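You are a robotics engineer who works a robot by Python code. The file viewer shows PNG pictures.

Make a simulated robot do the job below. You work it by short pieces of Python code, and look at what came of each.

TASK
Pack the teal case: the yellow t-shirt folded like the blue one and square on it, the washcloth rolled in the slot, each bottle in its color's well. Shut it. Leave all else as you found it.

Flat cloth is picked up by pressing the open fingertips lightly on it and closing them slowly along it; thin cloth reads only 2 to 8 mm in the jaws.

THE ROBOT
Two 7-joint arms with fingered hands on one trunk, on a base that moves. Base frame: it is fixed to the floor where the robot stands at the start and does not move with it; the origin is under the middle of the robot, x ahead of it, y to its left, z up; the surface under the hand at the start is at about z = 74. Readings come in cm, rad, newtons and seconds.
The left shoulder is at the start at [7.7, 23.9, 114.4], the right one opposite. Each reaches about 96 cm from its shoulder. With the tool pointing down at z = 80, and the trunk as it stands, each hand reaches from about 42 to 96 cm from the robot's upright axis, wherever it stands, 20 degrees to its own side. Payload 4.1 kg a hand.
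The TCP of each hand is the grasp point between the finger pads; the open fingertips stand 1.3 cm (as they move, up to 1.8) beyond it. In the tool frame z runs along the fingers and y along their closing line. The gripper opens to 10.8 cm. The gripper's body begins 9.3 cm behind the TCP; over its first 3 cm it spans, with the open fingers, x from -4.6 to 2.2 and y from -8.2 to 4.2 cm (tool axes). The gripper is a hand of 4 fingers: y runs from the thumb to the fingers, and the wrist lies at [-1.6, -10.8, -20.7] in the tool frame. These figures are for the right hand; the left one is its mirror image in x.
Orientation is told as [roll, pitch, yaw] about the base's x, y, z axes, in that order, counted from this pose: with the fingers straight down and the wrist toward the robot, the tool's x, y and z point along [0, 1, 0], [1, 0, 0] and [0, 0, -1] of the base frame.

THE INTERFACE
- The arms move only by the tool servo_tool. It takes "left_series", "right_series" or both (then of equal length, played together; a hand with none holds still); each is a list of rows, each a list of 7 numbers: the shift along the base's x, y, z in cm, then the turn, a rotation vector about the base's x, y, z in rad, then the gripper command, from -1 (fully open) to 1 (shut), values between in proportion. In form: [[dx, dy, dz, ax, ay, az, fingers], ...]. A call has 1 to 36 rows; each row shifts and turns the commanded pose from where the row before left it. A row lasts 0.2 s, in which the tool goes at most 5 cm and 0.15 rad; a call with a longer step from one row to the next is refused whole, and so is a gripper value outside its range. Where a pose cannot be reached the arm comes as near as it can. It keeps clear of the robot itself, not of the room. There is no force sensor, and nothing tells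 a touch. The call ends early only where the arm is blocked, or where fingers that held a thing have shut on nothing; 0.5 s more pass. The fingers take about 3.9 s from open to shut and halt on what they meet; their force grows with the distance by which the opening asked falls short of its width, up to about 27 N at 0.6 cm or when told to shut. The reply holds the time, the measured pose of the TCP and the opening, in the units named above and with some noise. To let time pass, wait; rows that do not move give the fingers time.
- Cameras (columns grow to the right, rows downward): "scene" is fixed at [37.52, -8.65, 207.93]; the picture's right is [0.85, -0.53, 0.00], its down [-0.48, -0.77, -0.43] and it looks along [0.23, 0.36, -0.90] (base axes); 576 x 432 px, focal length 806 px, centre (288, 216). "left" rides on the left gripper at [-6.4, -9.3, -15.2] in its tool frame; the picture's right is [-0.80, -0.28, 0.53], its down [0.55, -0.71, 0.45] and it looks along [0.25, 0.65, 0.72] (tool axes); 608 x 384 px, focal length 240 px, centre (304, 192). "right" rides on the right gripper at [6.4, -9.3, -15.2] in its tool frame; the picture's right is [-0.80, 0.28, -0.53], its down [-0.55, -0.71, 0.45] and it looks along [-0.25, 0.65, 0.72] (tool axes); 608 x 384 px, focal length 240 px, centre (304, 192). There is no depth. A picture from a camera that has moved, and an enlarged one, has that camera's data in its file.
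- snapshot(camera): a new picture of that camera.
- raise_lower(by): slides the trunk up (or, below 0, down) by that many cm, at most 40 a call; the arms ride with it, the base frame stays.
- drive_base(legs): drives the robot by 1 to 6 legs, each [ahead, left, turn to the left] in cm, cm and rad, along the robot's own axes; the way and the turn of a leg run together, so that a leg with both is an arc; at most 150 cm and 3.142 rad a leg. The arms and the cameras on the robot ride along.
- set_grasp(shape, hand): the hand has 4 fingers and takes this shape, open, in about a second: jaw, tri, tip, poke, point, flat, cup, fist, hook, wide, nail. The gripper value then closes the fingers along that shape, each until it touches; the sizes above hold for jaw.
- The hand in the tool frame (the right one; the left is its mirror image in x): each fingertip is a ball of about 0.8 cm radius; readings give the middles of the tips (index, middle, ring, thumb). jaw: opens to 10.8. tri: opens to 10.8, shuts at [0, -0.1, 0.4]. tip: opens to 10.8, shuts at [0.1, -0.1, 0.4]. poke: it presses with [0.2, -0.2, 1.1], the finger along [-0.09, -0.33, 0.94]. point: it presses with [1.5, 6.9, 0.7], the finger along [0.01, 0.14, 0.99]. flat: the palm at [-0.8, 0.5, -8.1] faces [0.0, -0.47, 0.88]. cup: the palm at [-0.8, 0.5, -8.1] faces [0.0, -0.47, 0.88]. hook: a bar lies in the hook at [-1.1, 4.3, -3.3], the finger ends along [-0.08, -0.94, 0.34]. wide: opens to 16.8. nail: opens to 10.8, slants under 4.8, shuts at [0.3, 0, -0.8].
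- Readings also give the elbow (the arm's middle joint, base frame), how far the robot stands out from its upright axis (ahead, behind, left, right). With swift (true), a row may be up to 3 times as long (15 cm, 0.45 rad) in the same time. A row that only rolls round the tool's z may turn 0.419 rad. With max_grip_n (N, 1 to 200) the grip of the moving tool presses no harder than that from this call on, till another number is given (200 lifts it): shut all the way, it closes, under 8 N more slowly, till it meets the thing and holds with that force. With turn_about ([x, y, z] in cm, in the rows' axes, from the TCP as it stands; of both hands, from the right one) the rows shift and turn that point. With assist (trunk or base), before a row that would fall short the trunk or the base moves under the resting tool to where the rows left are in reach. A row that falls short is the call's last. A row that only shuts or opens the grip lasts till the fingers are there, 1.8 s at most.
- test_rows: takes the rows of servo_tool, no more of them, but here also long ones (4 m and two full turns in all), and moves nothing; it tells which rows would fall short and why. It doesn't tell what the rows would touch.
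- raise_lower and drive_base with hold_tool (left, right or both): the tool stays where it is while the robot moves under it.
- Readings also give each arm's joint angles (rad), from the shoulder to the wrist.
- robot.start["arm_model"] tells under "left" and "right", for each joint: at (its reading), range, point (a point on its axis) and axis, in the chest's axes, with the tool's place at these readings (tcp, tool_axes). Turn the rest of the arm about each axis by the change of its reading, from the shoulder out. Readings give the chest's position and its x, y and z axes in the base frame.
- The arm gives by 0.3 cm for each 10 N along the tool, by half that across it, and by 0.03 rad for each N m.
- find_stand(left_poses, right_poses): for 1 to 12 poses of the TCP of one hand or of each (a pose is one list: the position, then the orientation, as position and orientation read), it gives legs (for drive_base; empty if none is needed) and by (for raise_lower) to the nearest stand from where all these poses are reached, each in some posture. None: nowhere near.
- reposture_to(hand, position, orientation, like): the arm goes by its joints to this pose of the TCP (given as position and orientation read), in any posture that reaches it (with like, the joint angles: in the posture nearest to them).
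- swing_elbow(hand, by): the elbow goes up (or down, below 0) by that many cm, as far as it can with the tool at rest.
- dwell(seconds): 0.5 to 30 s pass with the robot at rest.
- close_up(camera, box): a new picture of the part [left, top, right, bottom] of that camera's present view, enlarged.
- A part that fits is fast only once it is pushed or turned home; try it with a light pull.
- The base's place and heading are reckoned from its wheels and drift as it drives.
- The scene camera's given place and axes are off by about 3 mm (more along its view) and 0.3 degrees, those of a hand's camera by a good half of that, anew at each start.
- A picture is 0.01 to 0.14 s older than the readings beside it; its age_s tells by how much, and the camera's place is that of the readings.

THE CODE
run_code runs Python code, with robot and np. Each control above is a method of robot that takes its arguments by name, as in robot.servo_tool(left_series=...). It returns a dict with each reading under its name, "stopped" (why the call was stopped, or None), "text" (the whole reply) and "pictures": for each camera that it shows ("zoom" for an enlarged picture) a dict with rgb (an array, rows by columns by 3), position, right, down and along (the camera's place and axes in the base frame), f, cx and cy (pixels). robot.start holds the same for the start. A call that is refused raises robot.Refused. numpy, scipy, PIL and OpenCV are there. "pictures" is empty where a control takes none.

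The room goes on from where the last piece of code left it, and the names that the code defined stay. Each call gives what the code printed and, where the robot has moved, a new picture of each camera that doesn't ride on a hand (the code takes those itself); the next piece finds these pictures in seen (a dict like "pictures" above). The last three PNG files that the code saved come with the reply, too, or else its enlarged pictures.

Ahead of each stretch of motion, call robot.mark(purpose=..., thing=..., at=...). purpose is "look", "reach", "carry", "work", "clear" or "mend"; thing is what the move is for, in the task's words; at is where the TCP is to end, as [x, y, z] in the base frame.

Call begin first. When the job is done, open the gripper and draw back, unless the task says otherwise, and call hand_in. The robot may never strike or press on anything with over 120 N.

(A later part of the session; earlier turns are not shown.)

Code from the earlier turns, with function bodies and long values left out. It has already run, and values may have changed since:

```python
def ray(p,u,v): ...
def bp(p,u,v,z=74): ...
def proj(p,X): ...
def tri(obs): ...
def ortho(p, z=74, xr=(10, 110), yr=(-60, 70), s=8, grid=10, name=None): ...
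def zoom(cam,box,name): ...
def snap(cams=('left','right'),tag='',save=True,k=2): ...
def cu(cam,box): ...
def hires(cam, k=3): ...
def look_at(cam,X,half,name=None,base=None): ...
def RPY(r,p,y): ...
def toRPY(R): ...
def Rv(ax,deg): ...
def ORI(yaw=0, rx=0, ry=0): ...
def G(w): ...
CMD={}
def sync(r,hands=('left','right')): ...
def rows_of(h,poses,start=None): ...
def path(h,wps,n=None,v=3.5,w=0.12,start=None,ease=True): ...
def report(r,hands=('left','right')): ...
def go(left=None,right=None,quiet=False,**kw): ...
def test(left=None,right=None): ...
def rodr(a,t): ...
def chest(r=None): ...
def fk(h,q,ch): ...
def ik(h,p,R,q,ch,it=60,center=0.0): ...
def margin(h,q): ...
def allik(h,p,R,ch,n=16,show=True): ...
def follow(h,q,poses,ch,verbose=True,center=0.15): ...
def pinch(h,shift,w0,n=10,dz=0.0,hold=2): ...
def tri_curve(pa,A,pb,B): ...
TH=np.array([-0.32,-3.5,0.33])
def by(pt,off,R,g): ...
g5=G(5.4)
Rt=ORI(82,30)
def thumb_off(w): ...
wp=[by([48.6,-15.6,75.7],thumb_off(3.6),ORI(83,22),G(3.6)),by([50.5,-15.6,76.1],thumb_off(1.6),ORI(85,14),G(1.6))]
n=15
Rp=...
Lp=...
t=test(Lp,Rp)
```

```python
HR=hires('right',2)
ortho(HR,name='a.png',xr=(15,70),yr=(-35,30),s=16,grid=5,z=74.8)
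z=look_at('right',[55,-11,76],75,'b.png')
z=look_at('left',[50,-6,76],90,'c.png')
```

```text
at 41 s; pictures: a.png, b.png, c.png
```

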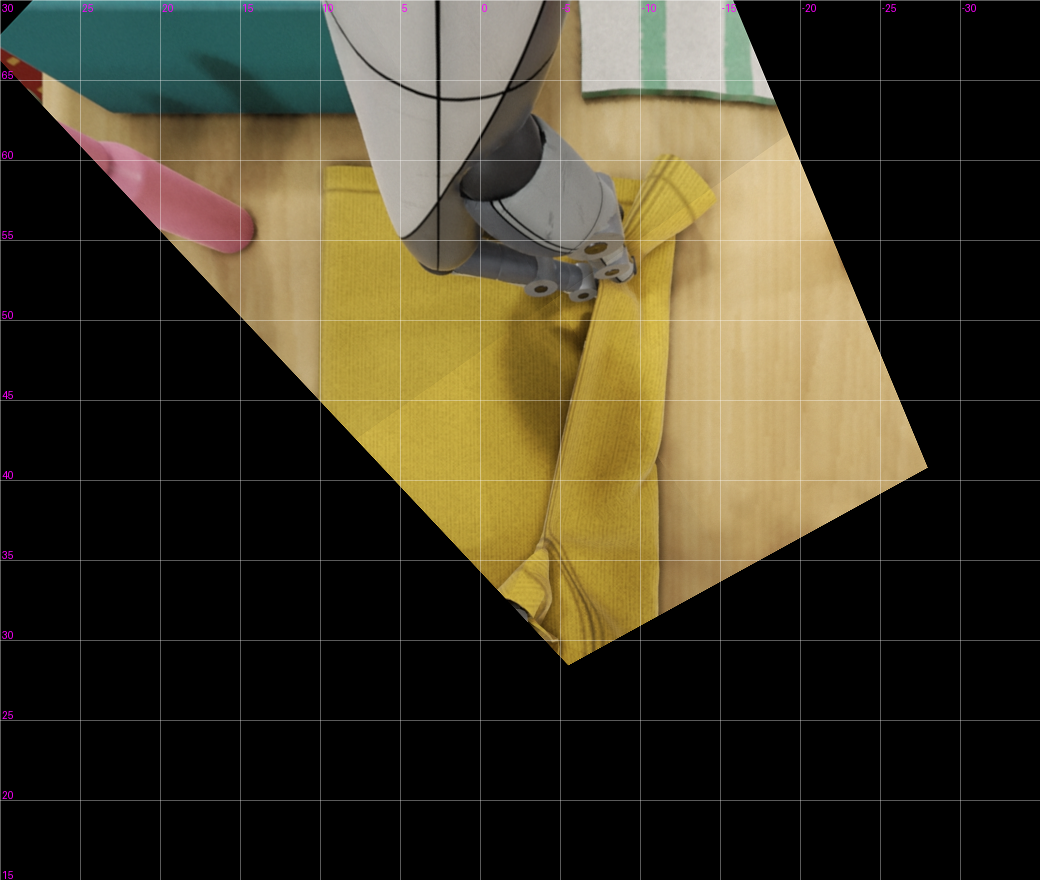

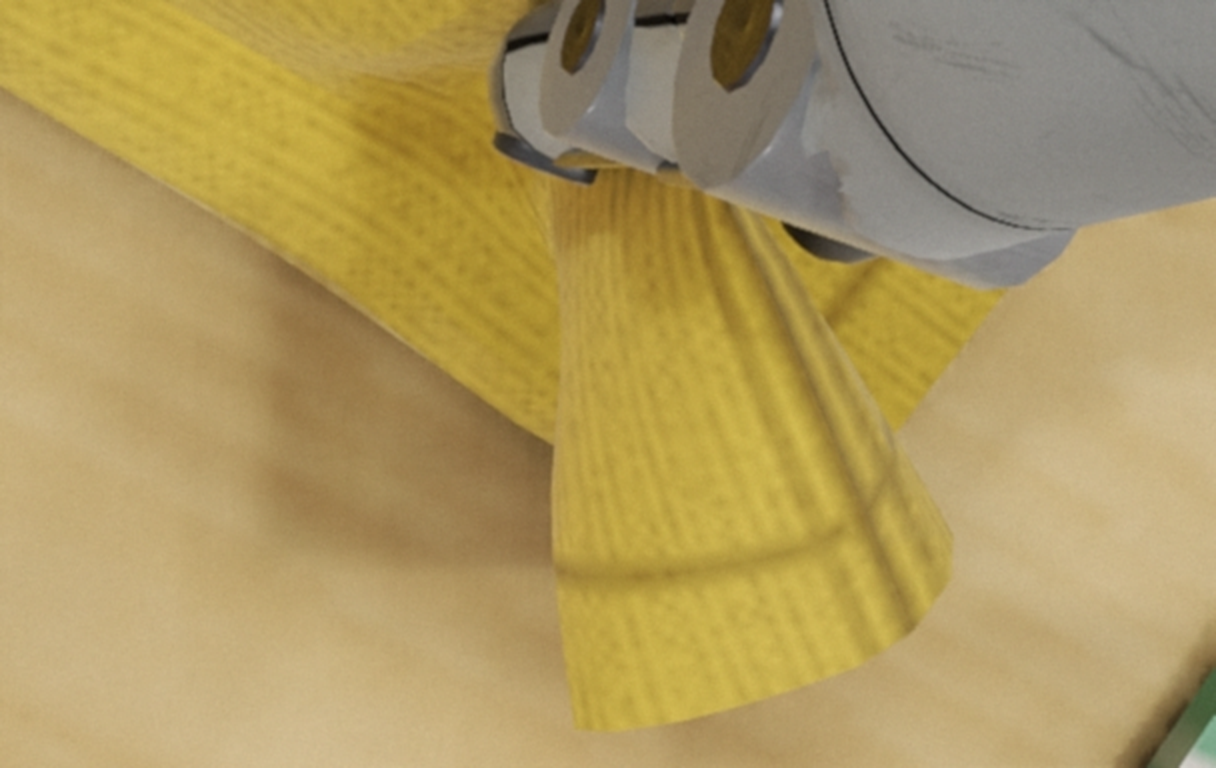

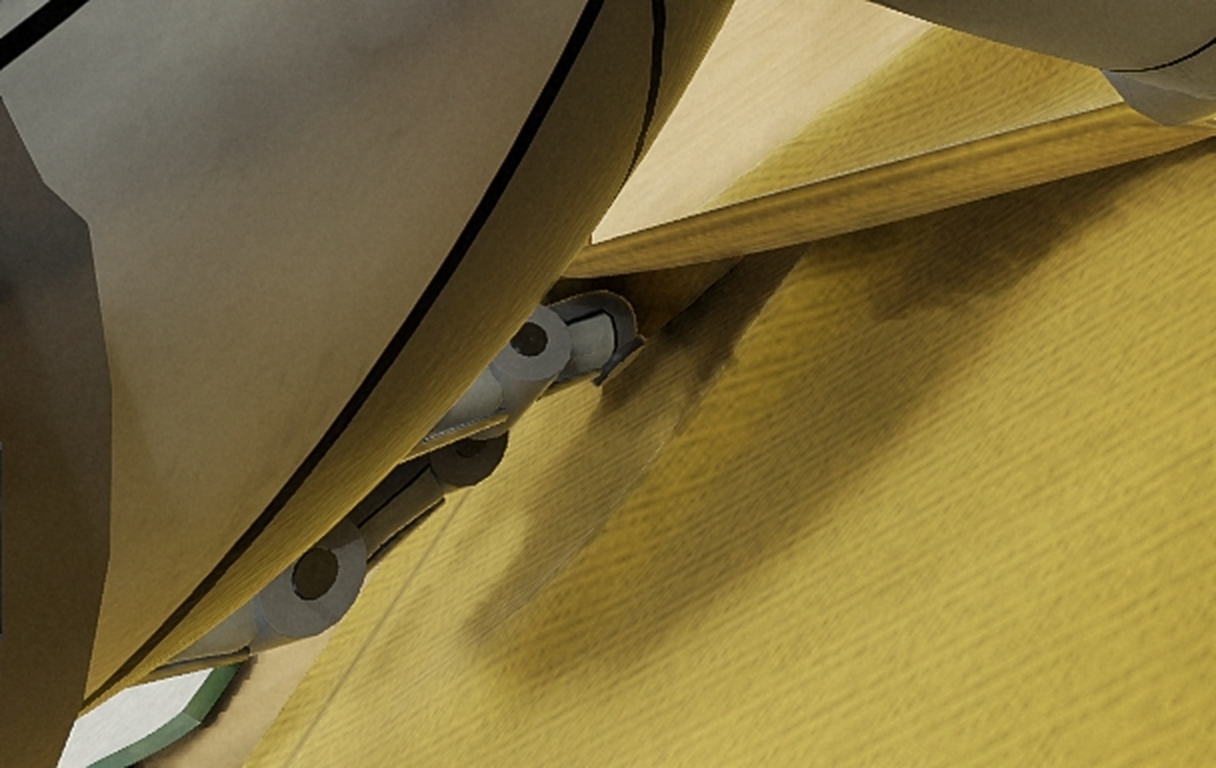

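```python
HL=hires('left',2)
ortho(HL,name='a.png',xr=(15,70),yr=(-25,20),s=18,grid=5,z=74.25)
ortho(HR,name='b.png',xr=(25,70),yr=(-25,20),s=18,grid=5,z=74.25)
print(HL['position'],HR['position'])
```

```text
[24.1  13.32 85.77] [46.24 -5.33 94.58]
at 41 s; pictures: a.png, b.png
```

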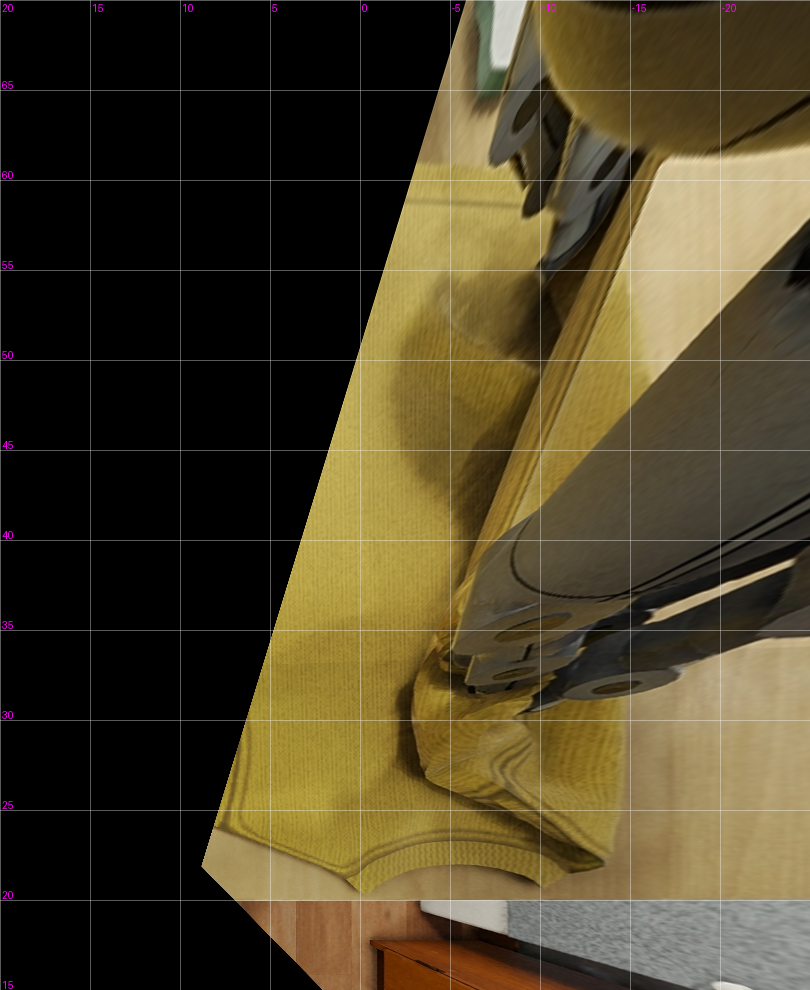

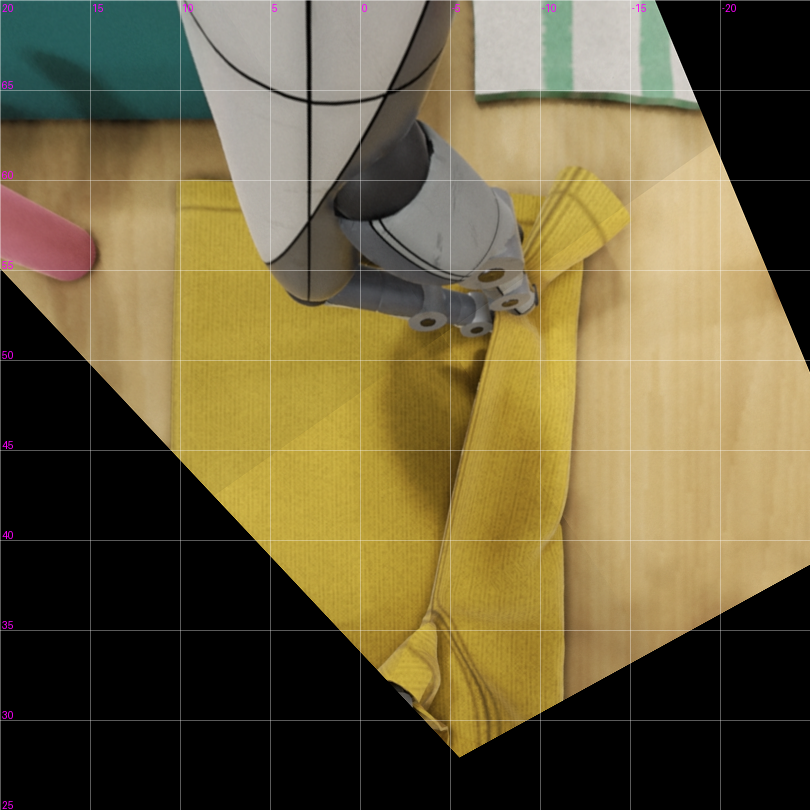

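```python
robot.mark(purpose='work',thing='yellow t-shirt',at=[30.9,-5.2,76.9])
n=7
r=go(path('left',[([30.9,-5.2,76.9],ORI(-90,-30),1)],n=n),path('right',[([52.9,-8.8,76.6],ORI(90,-40),1)],n=n))
HR=hires('right',2)
ortho(HR,name='b.png',xr=(25,70),yr=(-25,20),s=18,grid=5,z=74.6)
P2=snap(('left',))
```

```text
left pos [30.73 -5.31 76.97] err [-0.17 -0.11  0.07] roterr [-0.001 -0.002  0.005] w 0.0 elbow [10.0, 40.9, 89.1]
   q [0.613, 0.59, -0.86, 1.909, 1.51, -0.747, -0.7]
   tips tool [[-1.17, 0.99, 0.6], [1.07, -0.34, 0.09], [2.8, -0.04, 0.0], [-0.32, 0.27, 0.0]]
   tips base [[29.57, -6.47, 76.94], [31.8, -5.06, 76.72], [33.53, -5.26, 76.95], [30.41, -5.55, 77.1]]
right pos [52.93 -8.73 76.61] err [0.03 0.07 0.01] roterr [0.002 0.002 0.003] w 0.0 elbow [24.7, -20.7, 105.5]
   q [1.3, 0.232, -1.229, 0.806, 1.3, -1.449, -0.763]
   tips tool [[0.93, 0.66, 0.6], [-1.35, -0.03, 0.36], [-2.66, -0.1, -0.07], [0.21, -0.38, 0.32]]
   tips base [[52.0, -8.61, 75.73], [54.28, -8.98, 76.35], [55.59, -8.75, 76.72], [52.72, -9.23, 76.61]]
t 42.9 stopped None chest [-20.82, 0.15, 114.25]
at 43 s; pictures: scene, b.png, left.png
```

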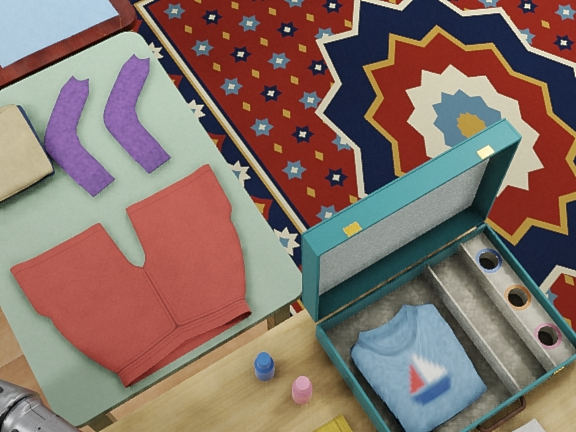

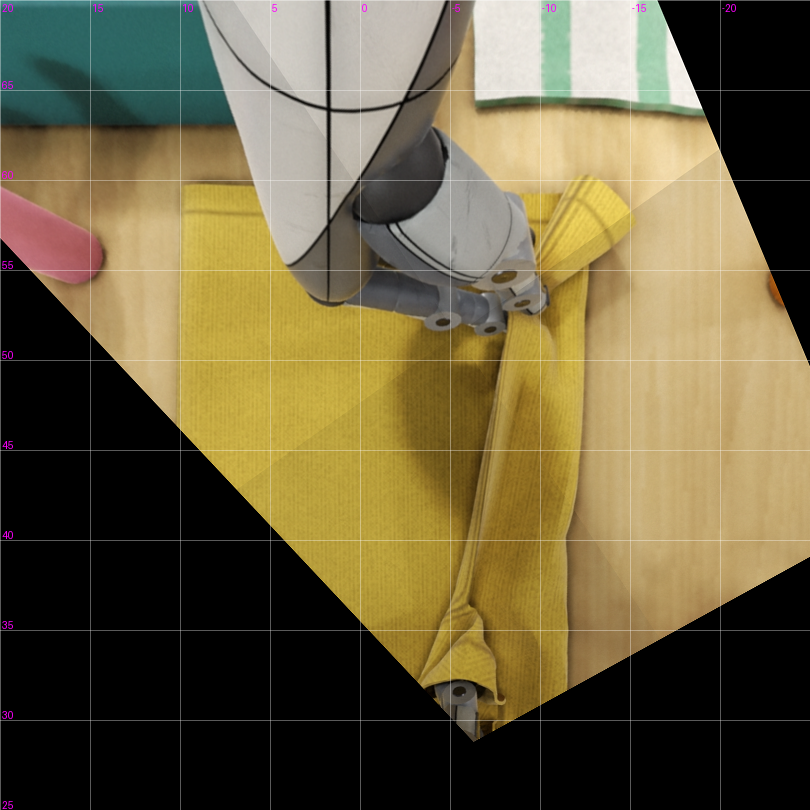

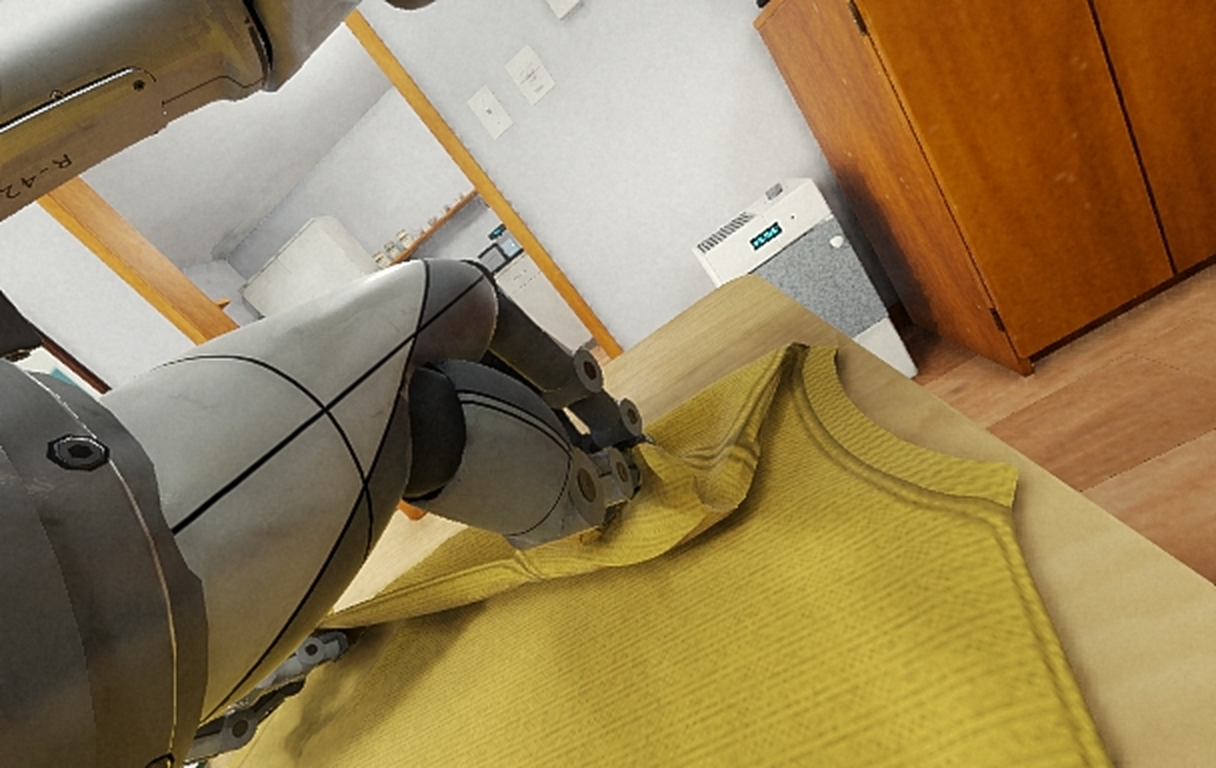

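```python
robot.mark(purpose='work',thing='yellow t-shirt',at=[30.9,-15,82])
n=10
Lp=path('left',[([30.9,-7.5,81.3],ORI(-90,-24),1),([30.9,-12,83.2],ORI(-90,-17),1),([30.9,-15.3,82.3],ORI(-90,-14),1)],n=n)
Rp=path('right',[([52.7,-10.8,78.2],ORI(90,-32),1),([52.6,-12.6,78.4],ORI(90,-25),1)],n=n)
r=go(Lp,Rp)
HR=hires('right',2)
ortho(HR,name='b.png',xr=(20,70),yr=(-25,20),s=18,grid=5,z=74.5)
P2=snap()
```

```text
left pos [ 30.73 -15.37  82.42] err [-0.17 -0.07  0.12] roterr [-0.006 -0.002 -0.003] w 0.0 elbow [18.2, 31.1, 93.5]
   q [0.892, 0.382, -1.009, 1.88, 1.14, -0.963, -0.173]
   tips tool [[-1.17, 0.99, 0.6], [1.07, -0.34, 0.09], [2.8, -0.04, 0.0], [-0.32, 0.27, 0.0]]
   tips base [[29.56, -16.47, 82.08], [31.8, -15.07, 82.25], [33.53, -15.34, 82.42], [30.41, -15.63, 82.49]]
right pos [ 52.63 -12.53  78.41] err [0.03 0.07 0.01] roterr [-0.004  0.002 -0.001] w 0.0 elbow [24.0, -30.5, 105.3]
   q [1.213, 0.471, -1.091, 1.086, 1.414, -1.382, -0.787]
   tips tool [[0.93, 0.66, 0.6], [-1.35, -0.03, 0.36], [-2.66, -0.1, -0.07], [0.21, -0.38, 0.32]]
   tips base [[51.7, -12.19, 77.59], [53.98, -12.71, 78.09], [55.29, -12.59, 78.51], [52.42, -13.01, 78.28]]
t 46.6 stopped None chest [-20.79, 0.05, 114.25]
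at 47 s; pictures: scene, b.png, left.png, right.png
```

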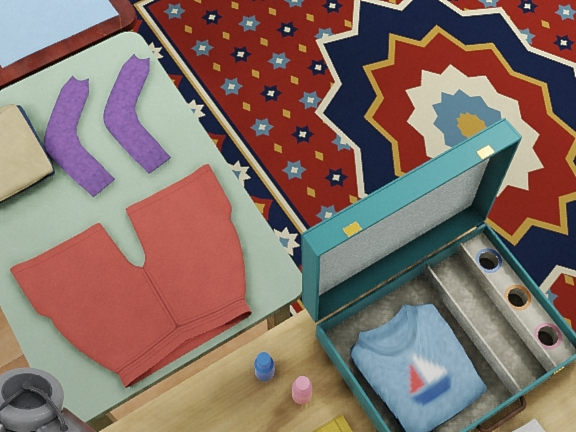

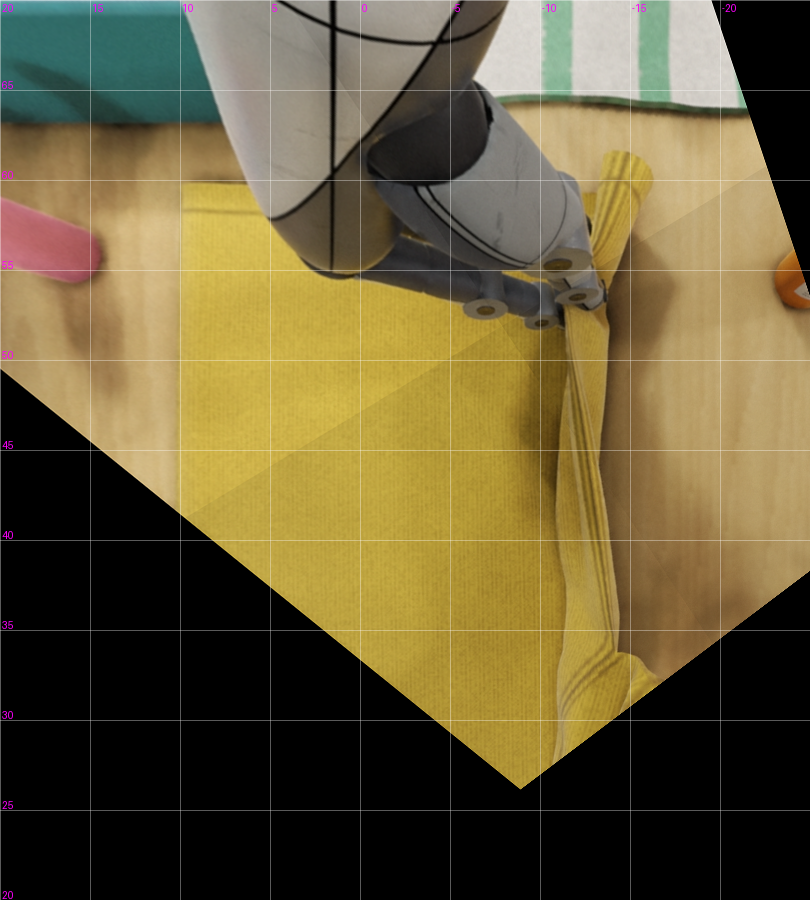

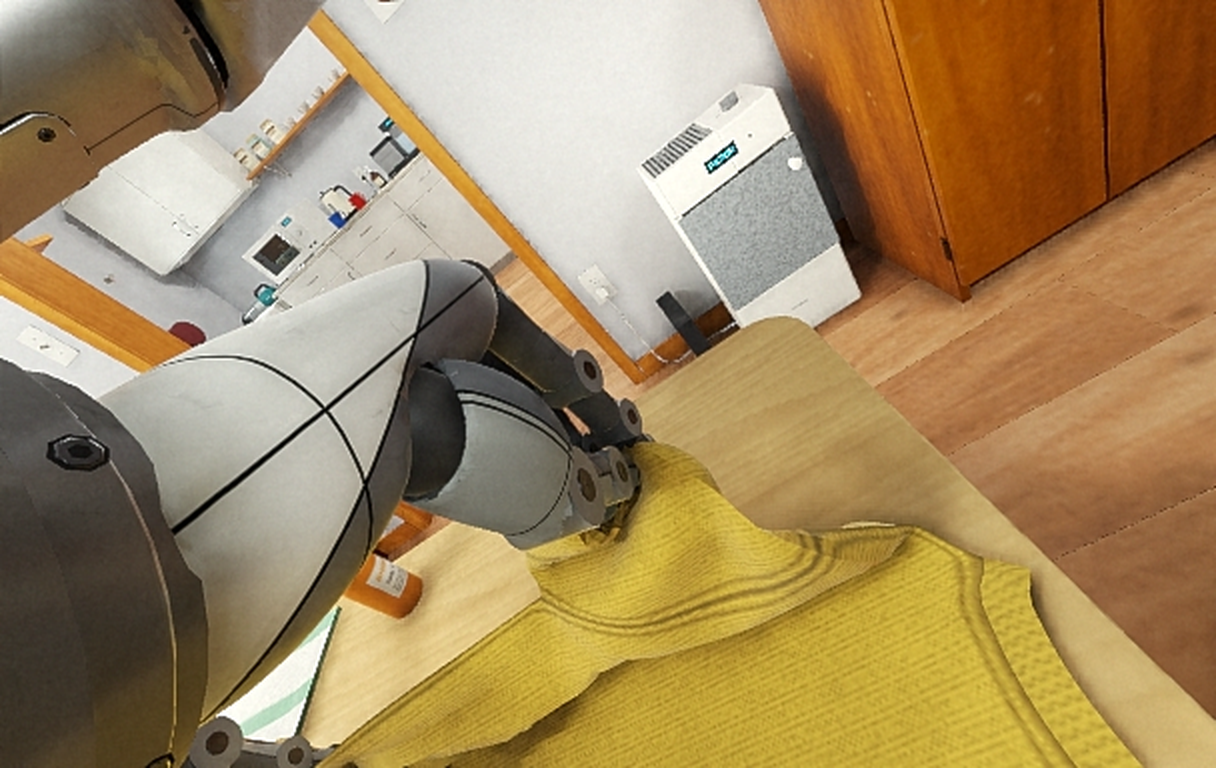

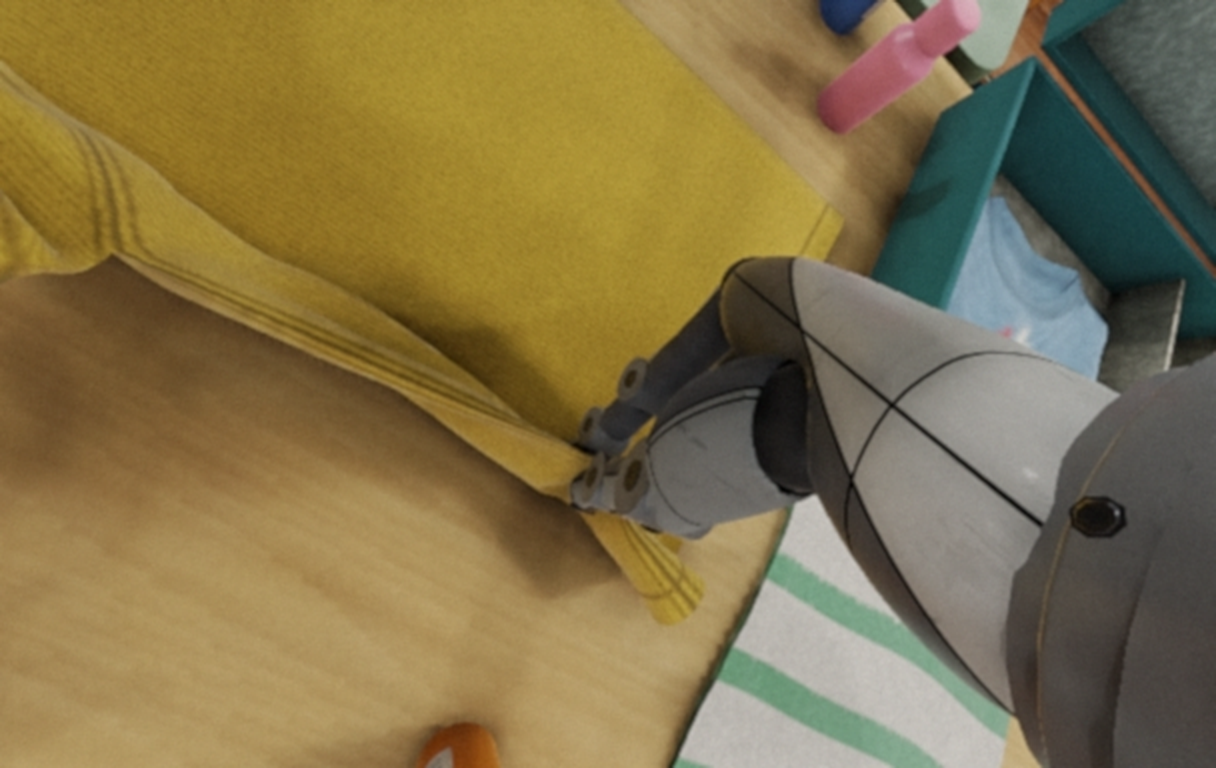

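```python
robot.mark(purpose='work',thing='yellow t-shirt',at=[30.9,-18.3,82.6])
n=5
r=go(path('left',[([30.9,-18.3,82.6],ORI(-90,-14),1)],n=n),path('right',[([52.9,-15.3,78.9],ORI(90,-18),1)],n=n))
HR=hires('right',2)
ortho(HR,name='b.png',xr=(20,70),yr=(-25,20),s=18,grid=5,z=74.4)
P2=snap(('left',))
```

```text
left pos [ 30.72 -18.47  82.67] err [-0.18 -0.17  0.07] roterr [-0.004 -0.002 -0.003] w 0.0 elbow [18.9, 28.2, 93.6]
   q [0.923, 0.314, -1.025, 1.824, 1.112, -0.962, -0.148]
   tips tool [[-1.17, 0.99, 0.6], [1.07, -0.34, 0.09], [2.8, -0.04, 0.0], [-0.32, 0.27, 0.0]]
   tips base [[29.55, -19.57, 82.33], [31.79, -18.17, 82.5], [33.52, -18.44, 82.67], [30.4, -18.73, 82.74]]
right pos [ 52.94 -15.22  78.87] err [ 0.04  0.08 -0.03] roterr [0.002 0.002 0.002] w 0.0 elbow [23.1, -33.8, 104.8]
   q [1.166, 0.548, -1.007, 1.112, 1.489, -1.356, -0.883]
   tips tool [[0.93, 0.66, 0.6], [-1.35, -0.03, 0.36], [-2.66, -0.1, -0.07], [0.21, -0.38, 0.32]]
   tips base [[52.01, -14.78, 78.1], [54.29, -15.36, 78.53], [55.6, -15.29, 78.96], [52.73, -15.68, 78.68]]
t 48.3 stopped None chest [-20.79, -0.01, 114.25]
at 48 s; pictures: scene, b.png, left.png
```

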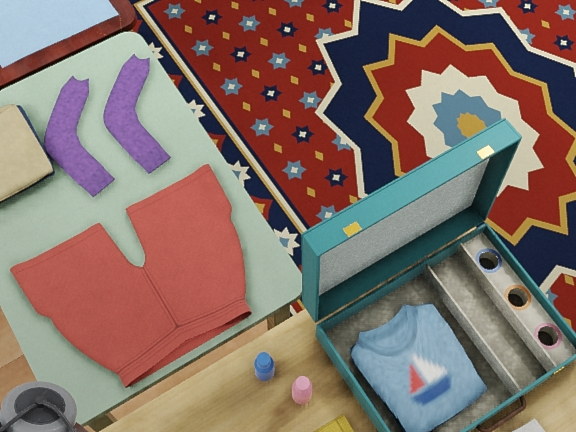

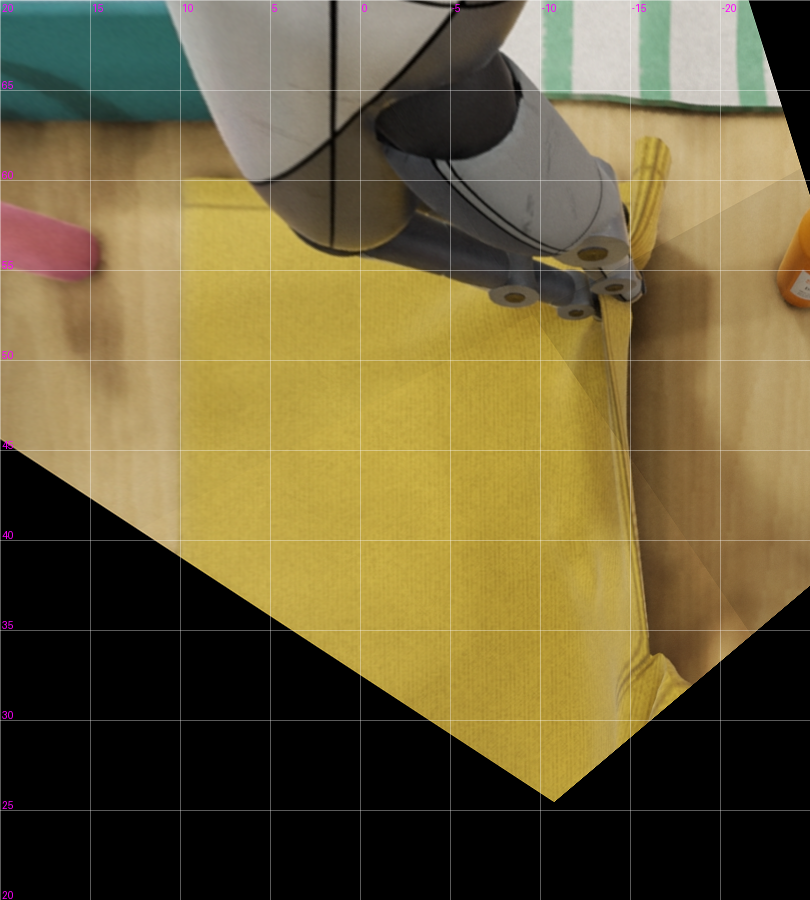

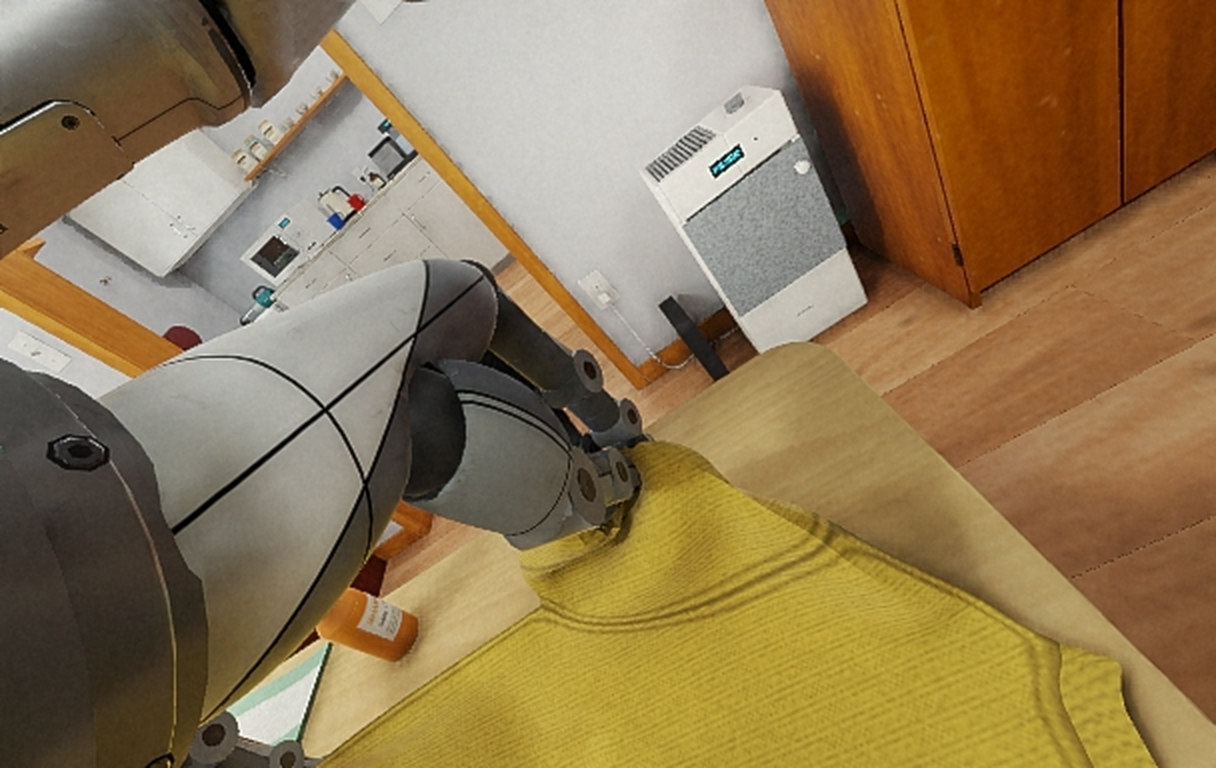

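```python
robot.mark(purpose='work',thing='yellow t-shirt',at=[30.9,-5,77.3])
n=14
Lp=path('left',[([30.9,-13.3,84.0],ORI(-90,-24),1),([30.9,-8.2,81.9],ORI(-90,-30),1),([30.9,-5.0,77.3],ORI(-90,-31),1)],n=n)
Rp=path('right',[([52.9,-12.9,79.1],ORI(90,-30),1),([52.9,-10.3,78.4],ORI(90,-38),1),([52.9,-8.5,76.9],ORI(90,-42),1)],n=n)
r=go(Lp,Rp)
HR=hires('right',2)
ortho(HR,name='b.png',xr=(20,70),yr=(-25,20),s=18,grid=5,z=74.6)
P2=snap(('left',))
```

```text
left pos [30.73 -5.05 77.4 ] err [-0.17 -0.05  0.1 ] roterr [ 0.003 -0.002  0.003] w 0.0 elbow [10.0, 41.3, 89.4]
   q [0.614, 0.602, -0.857, 1.915, 1.536, -0.738, -0.714]
   tips tool [[-1.17, 0.99, 0.6], [1.07, -0.34, 0.09], [2.8, -0.04, 0.0], [-0.32, 0.27, 0.0]]
   tips base [[29.56, -6.21, 77.39], [31.8, -4.8, 77.15], [33.53, -5.01, 77.38], [30.41, -5.28, 77.54]]
right pos [52.98 -8.38 76.86] err [ 0.08  0.12 -0.04] roterr [0.002 0.    0.002] w 0.0 elbow [24.6, -19.4, 105.6]
   q [1.314, 0.201, -1.243, 0.766, 1.285, -1.463, -0.763]
   tips tool [[0.93, 0.66, 0.6], [-1.35, -0.03, 0.36], [-2.66, -0.1, -0.07], [0.21, -0.38, 0.32]]
   tips base [[52.05, -8.29, 75.97], [54.33, -8.64, 76.61], [55.64, -8.4, 76.98], [52.77, -8.88, 76.88]]
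t 51.8 stopped None chest [-20.81, 0.14, 114.25]
at 52 s; pictures: scene, b.png, left.png
```

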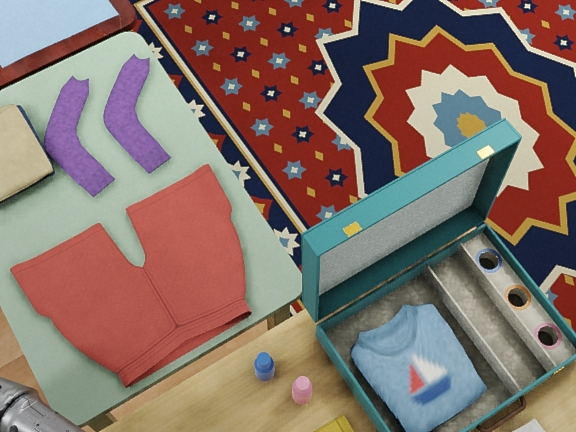

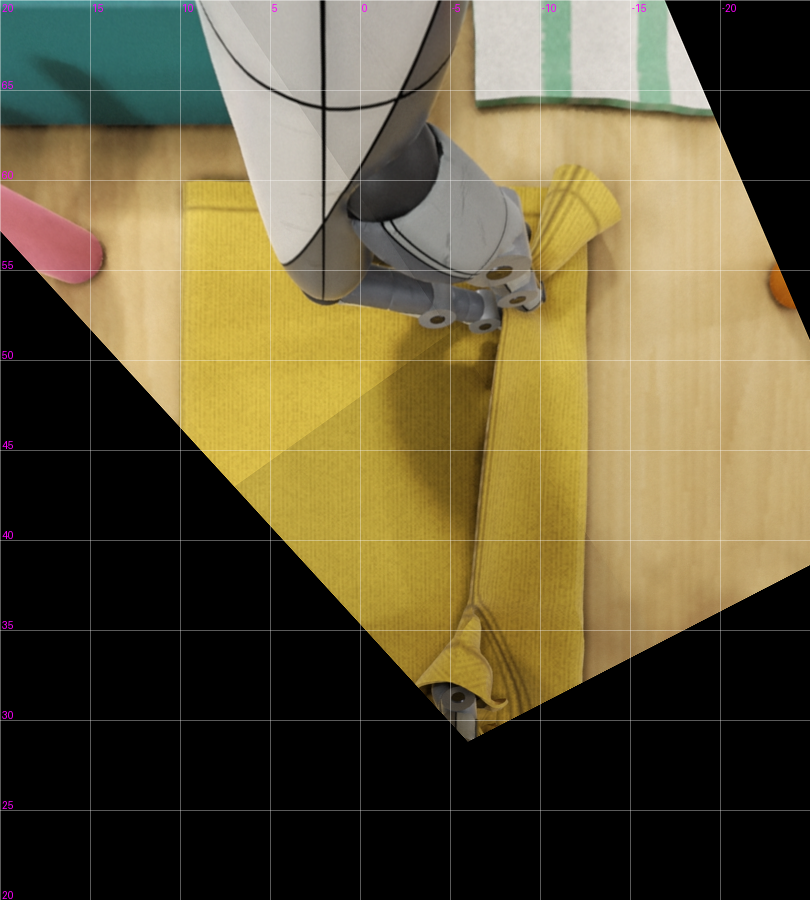

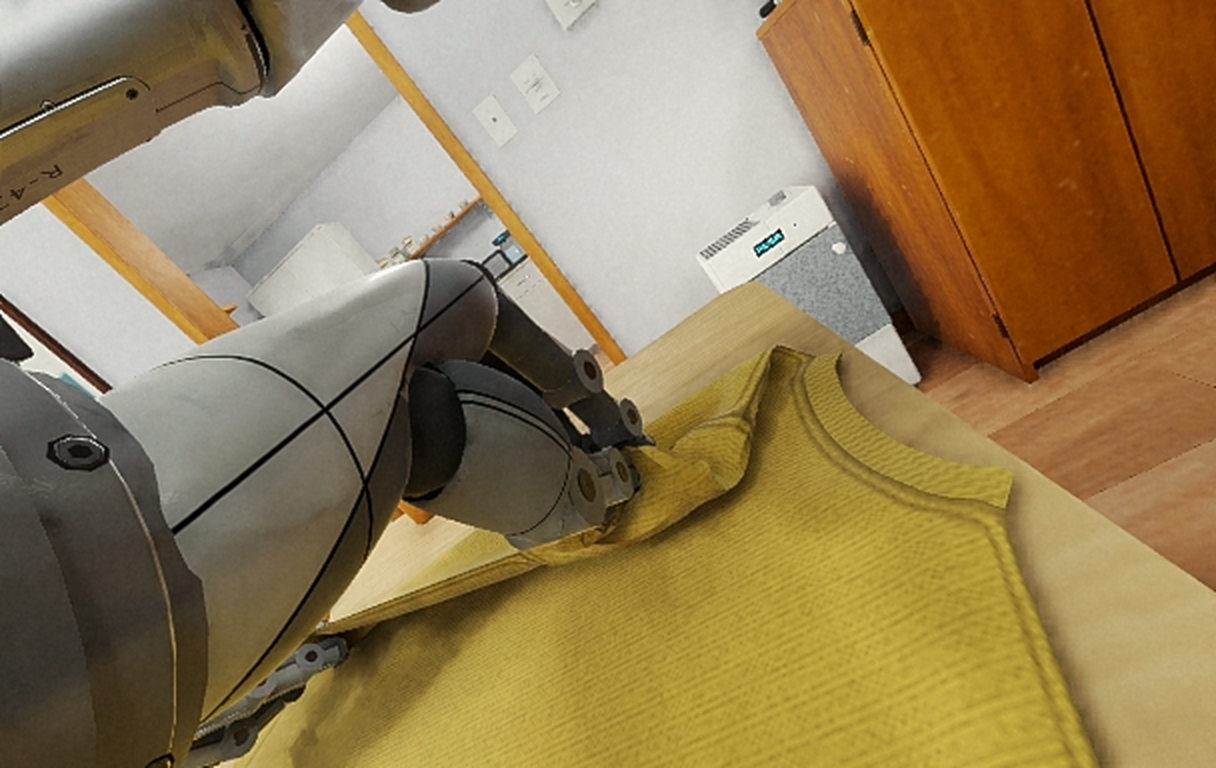

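```python
robot.mark(purpose='clear',thing='yellow t-shirt',at=[31,4,85])
Lp=path('left',[([30.9,-4.0,77.3],ORI(-90,-29),G(1.8)),([31,1.0,77.6],ORI(-90,-22),G(3.0)),([31,4,85],ORI(-90,-10),G(3.6))],n=14)
Rh=[CMD['right']]*8+path('right',[([53.2,-8.0,77.2],ORI(90,-42),G(1.8))],n=6)
r=go(Lp,Rh)
HR=hires('right',2)
ortho(HR,name='b.png',xr=(20,70),yr=(-25,20),s=18,grid=5,z=74.6)
P2=snap(('left',))
```

```text
left pos [30.89  3.82 85.12] err [-0.11 -0.18  0.12] roterr [-0.  0. -0.] w 3.55 elbow [13.6, 46.6, 98.9]
   q [0.815, 0.82, -0.859, 2.124, 1.452, -1.023, -0.34]
   tips tool [[-0.94, 2.51, 0.35], [0.99, 2.63, 0.39], [2.85, 2.63, 0.02], [0.24, -2.63, 0.31]]
   tips base [[29.95, 1.29, 85.21], [31.88, 1.16, 85.19], [33.74, 1.23, 85.56], [31.13, 6.36, 84.36]]
right pos [53.2  -8.03 77.15] err [ 0.   -0.03 -0.05] roterr [ 0.003 -0.001  0.004] w 1.96 elbow [24.6, -18.8, 105.8]
   q [1.323, 0.187, -1.239, 0.74, 1.286, -1.463, -0.773]
   tips tool [[0.73, 1.68, 0.43], [-0.98, 1.71, 0.4], [-2.75, 1.69, -0.06], [-0.05, -1.82, 0.38]]
   tips base [[52.47, -7.07, 75.71], [54.18, -7.02, 75.71], [55.95, -6.72, 76.07], [53.25, -9.64, 78.08]]
t 56.1 stopped None chest [-20.8, 0.15, 114.25]
at 56 s; pictures: scene, b.png, left.png
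```

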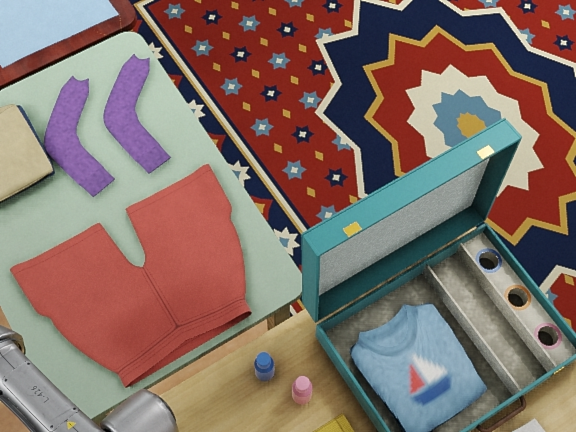

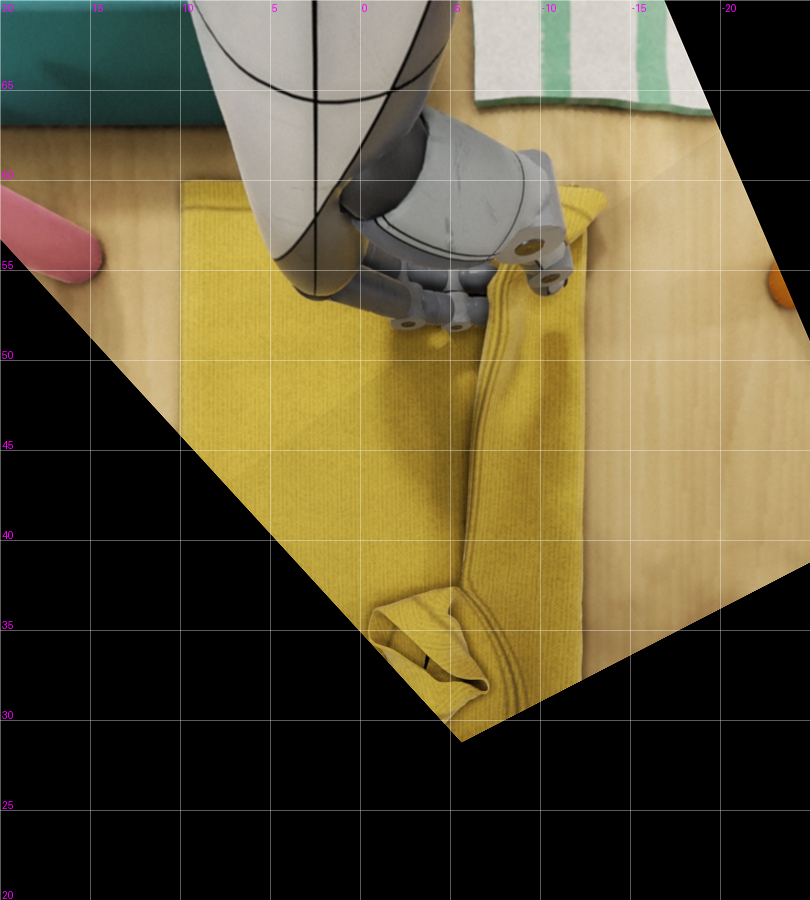

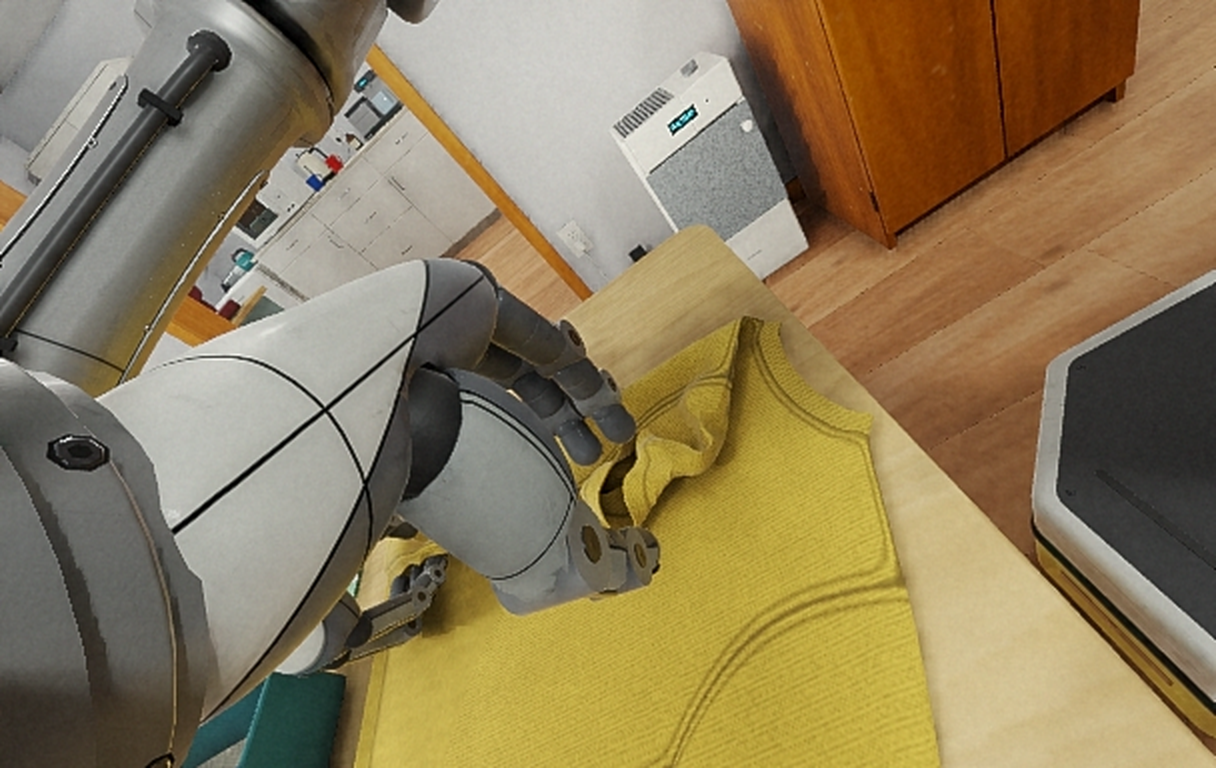

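```python
za=look_at('left',[30,-4,75],80,'a.png')
zb=look_at('right',[55,-10,76],70,'b.png')
zc=look_at('left',[56,-9,76],50,'c.png')
```

```text
at 56 s; pictures: a.png, b.png, c.png
```

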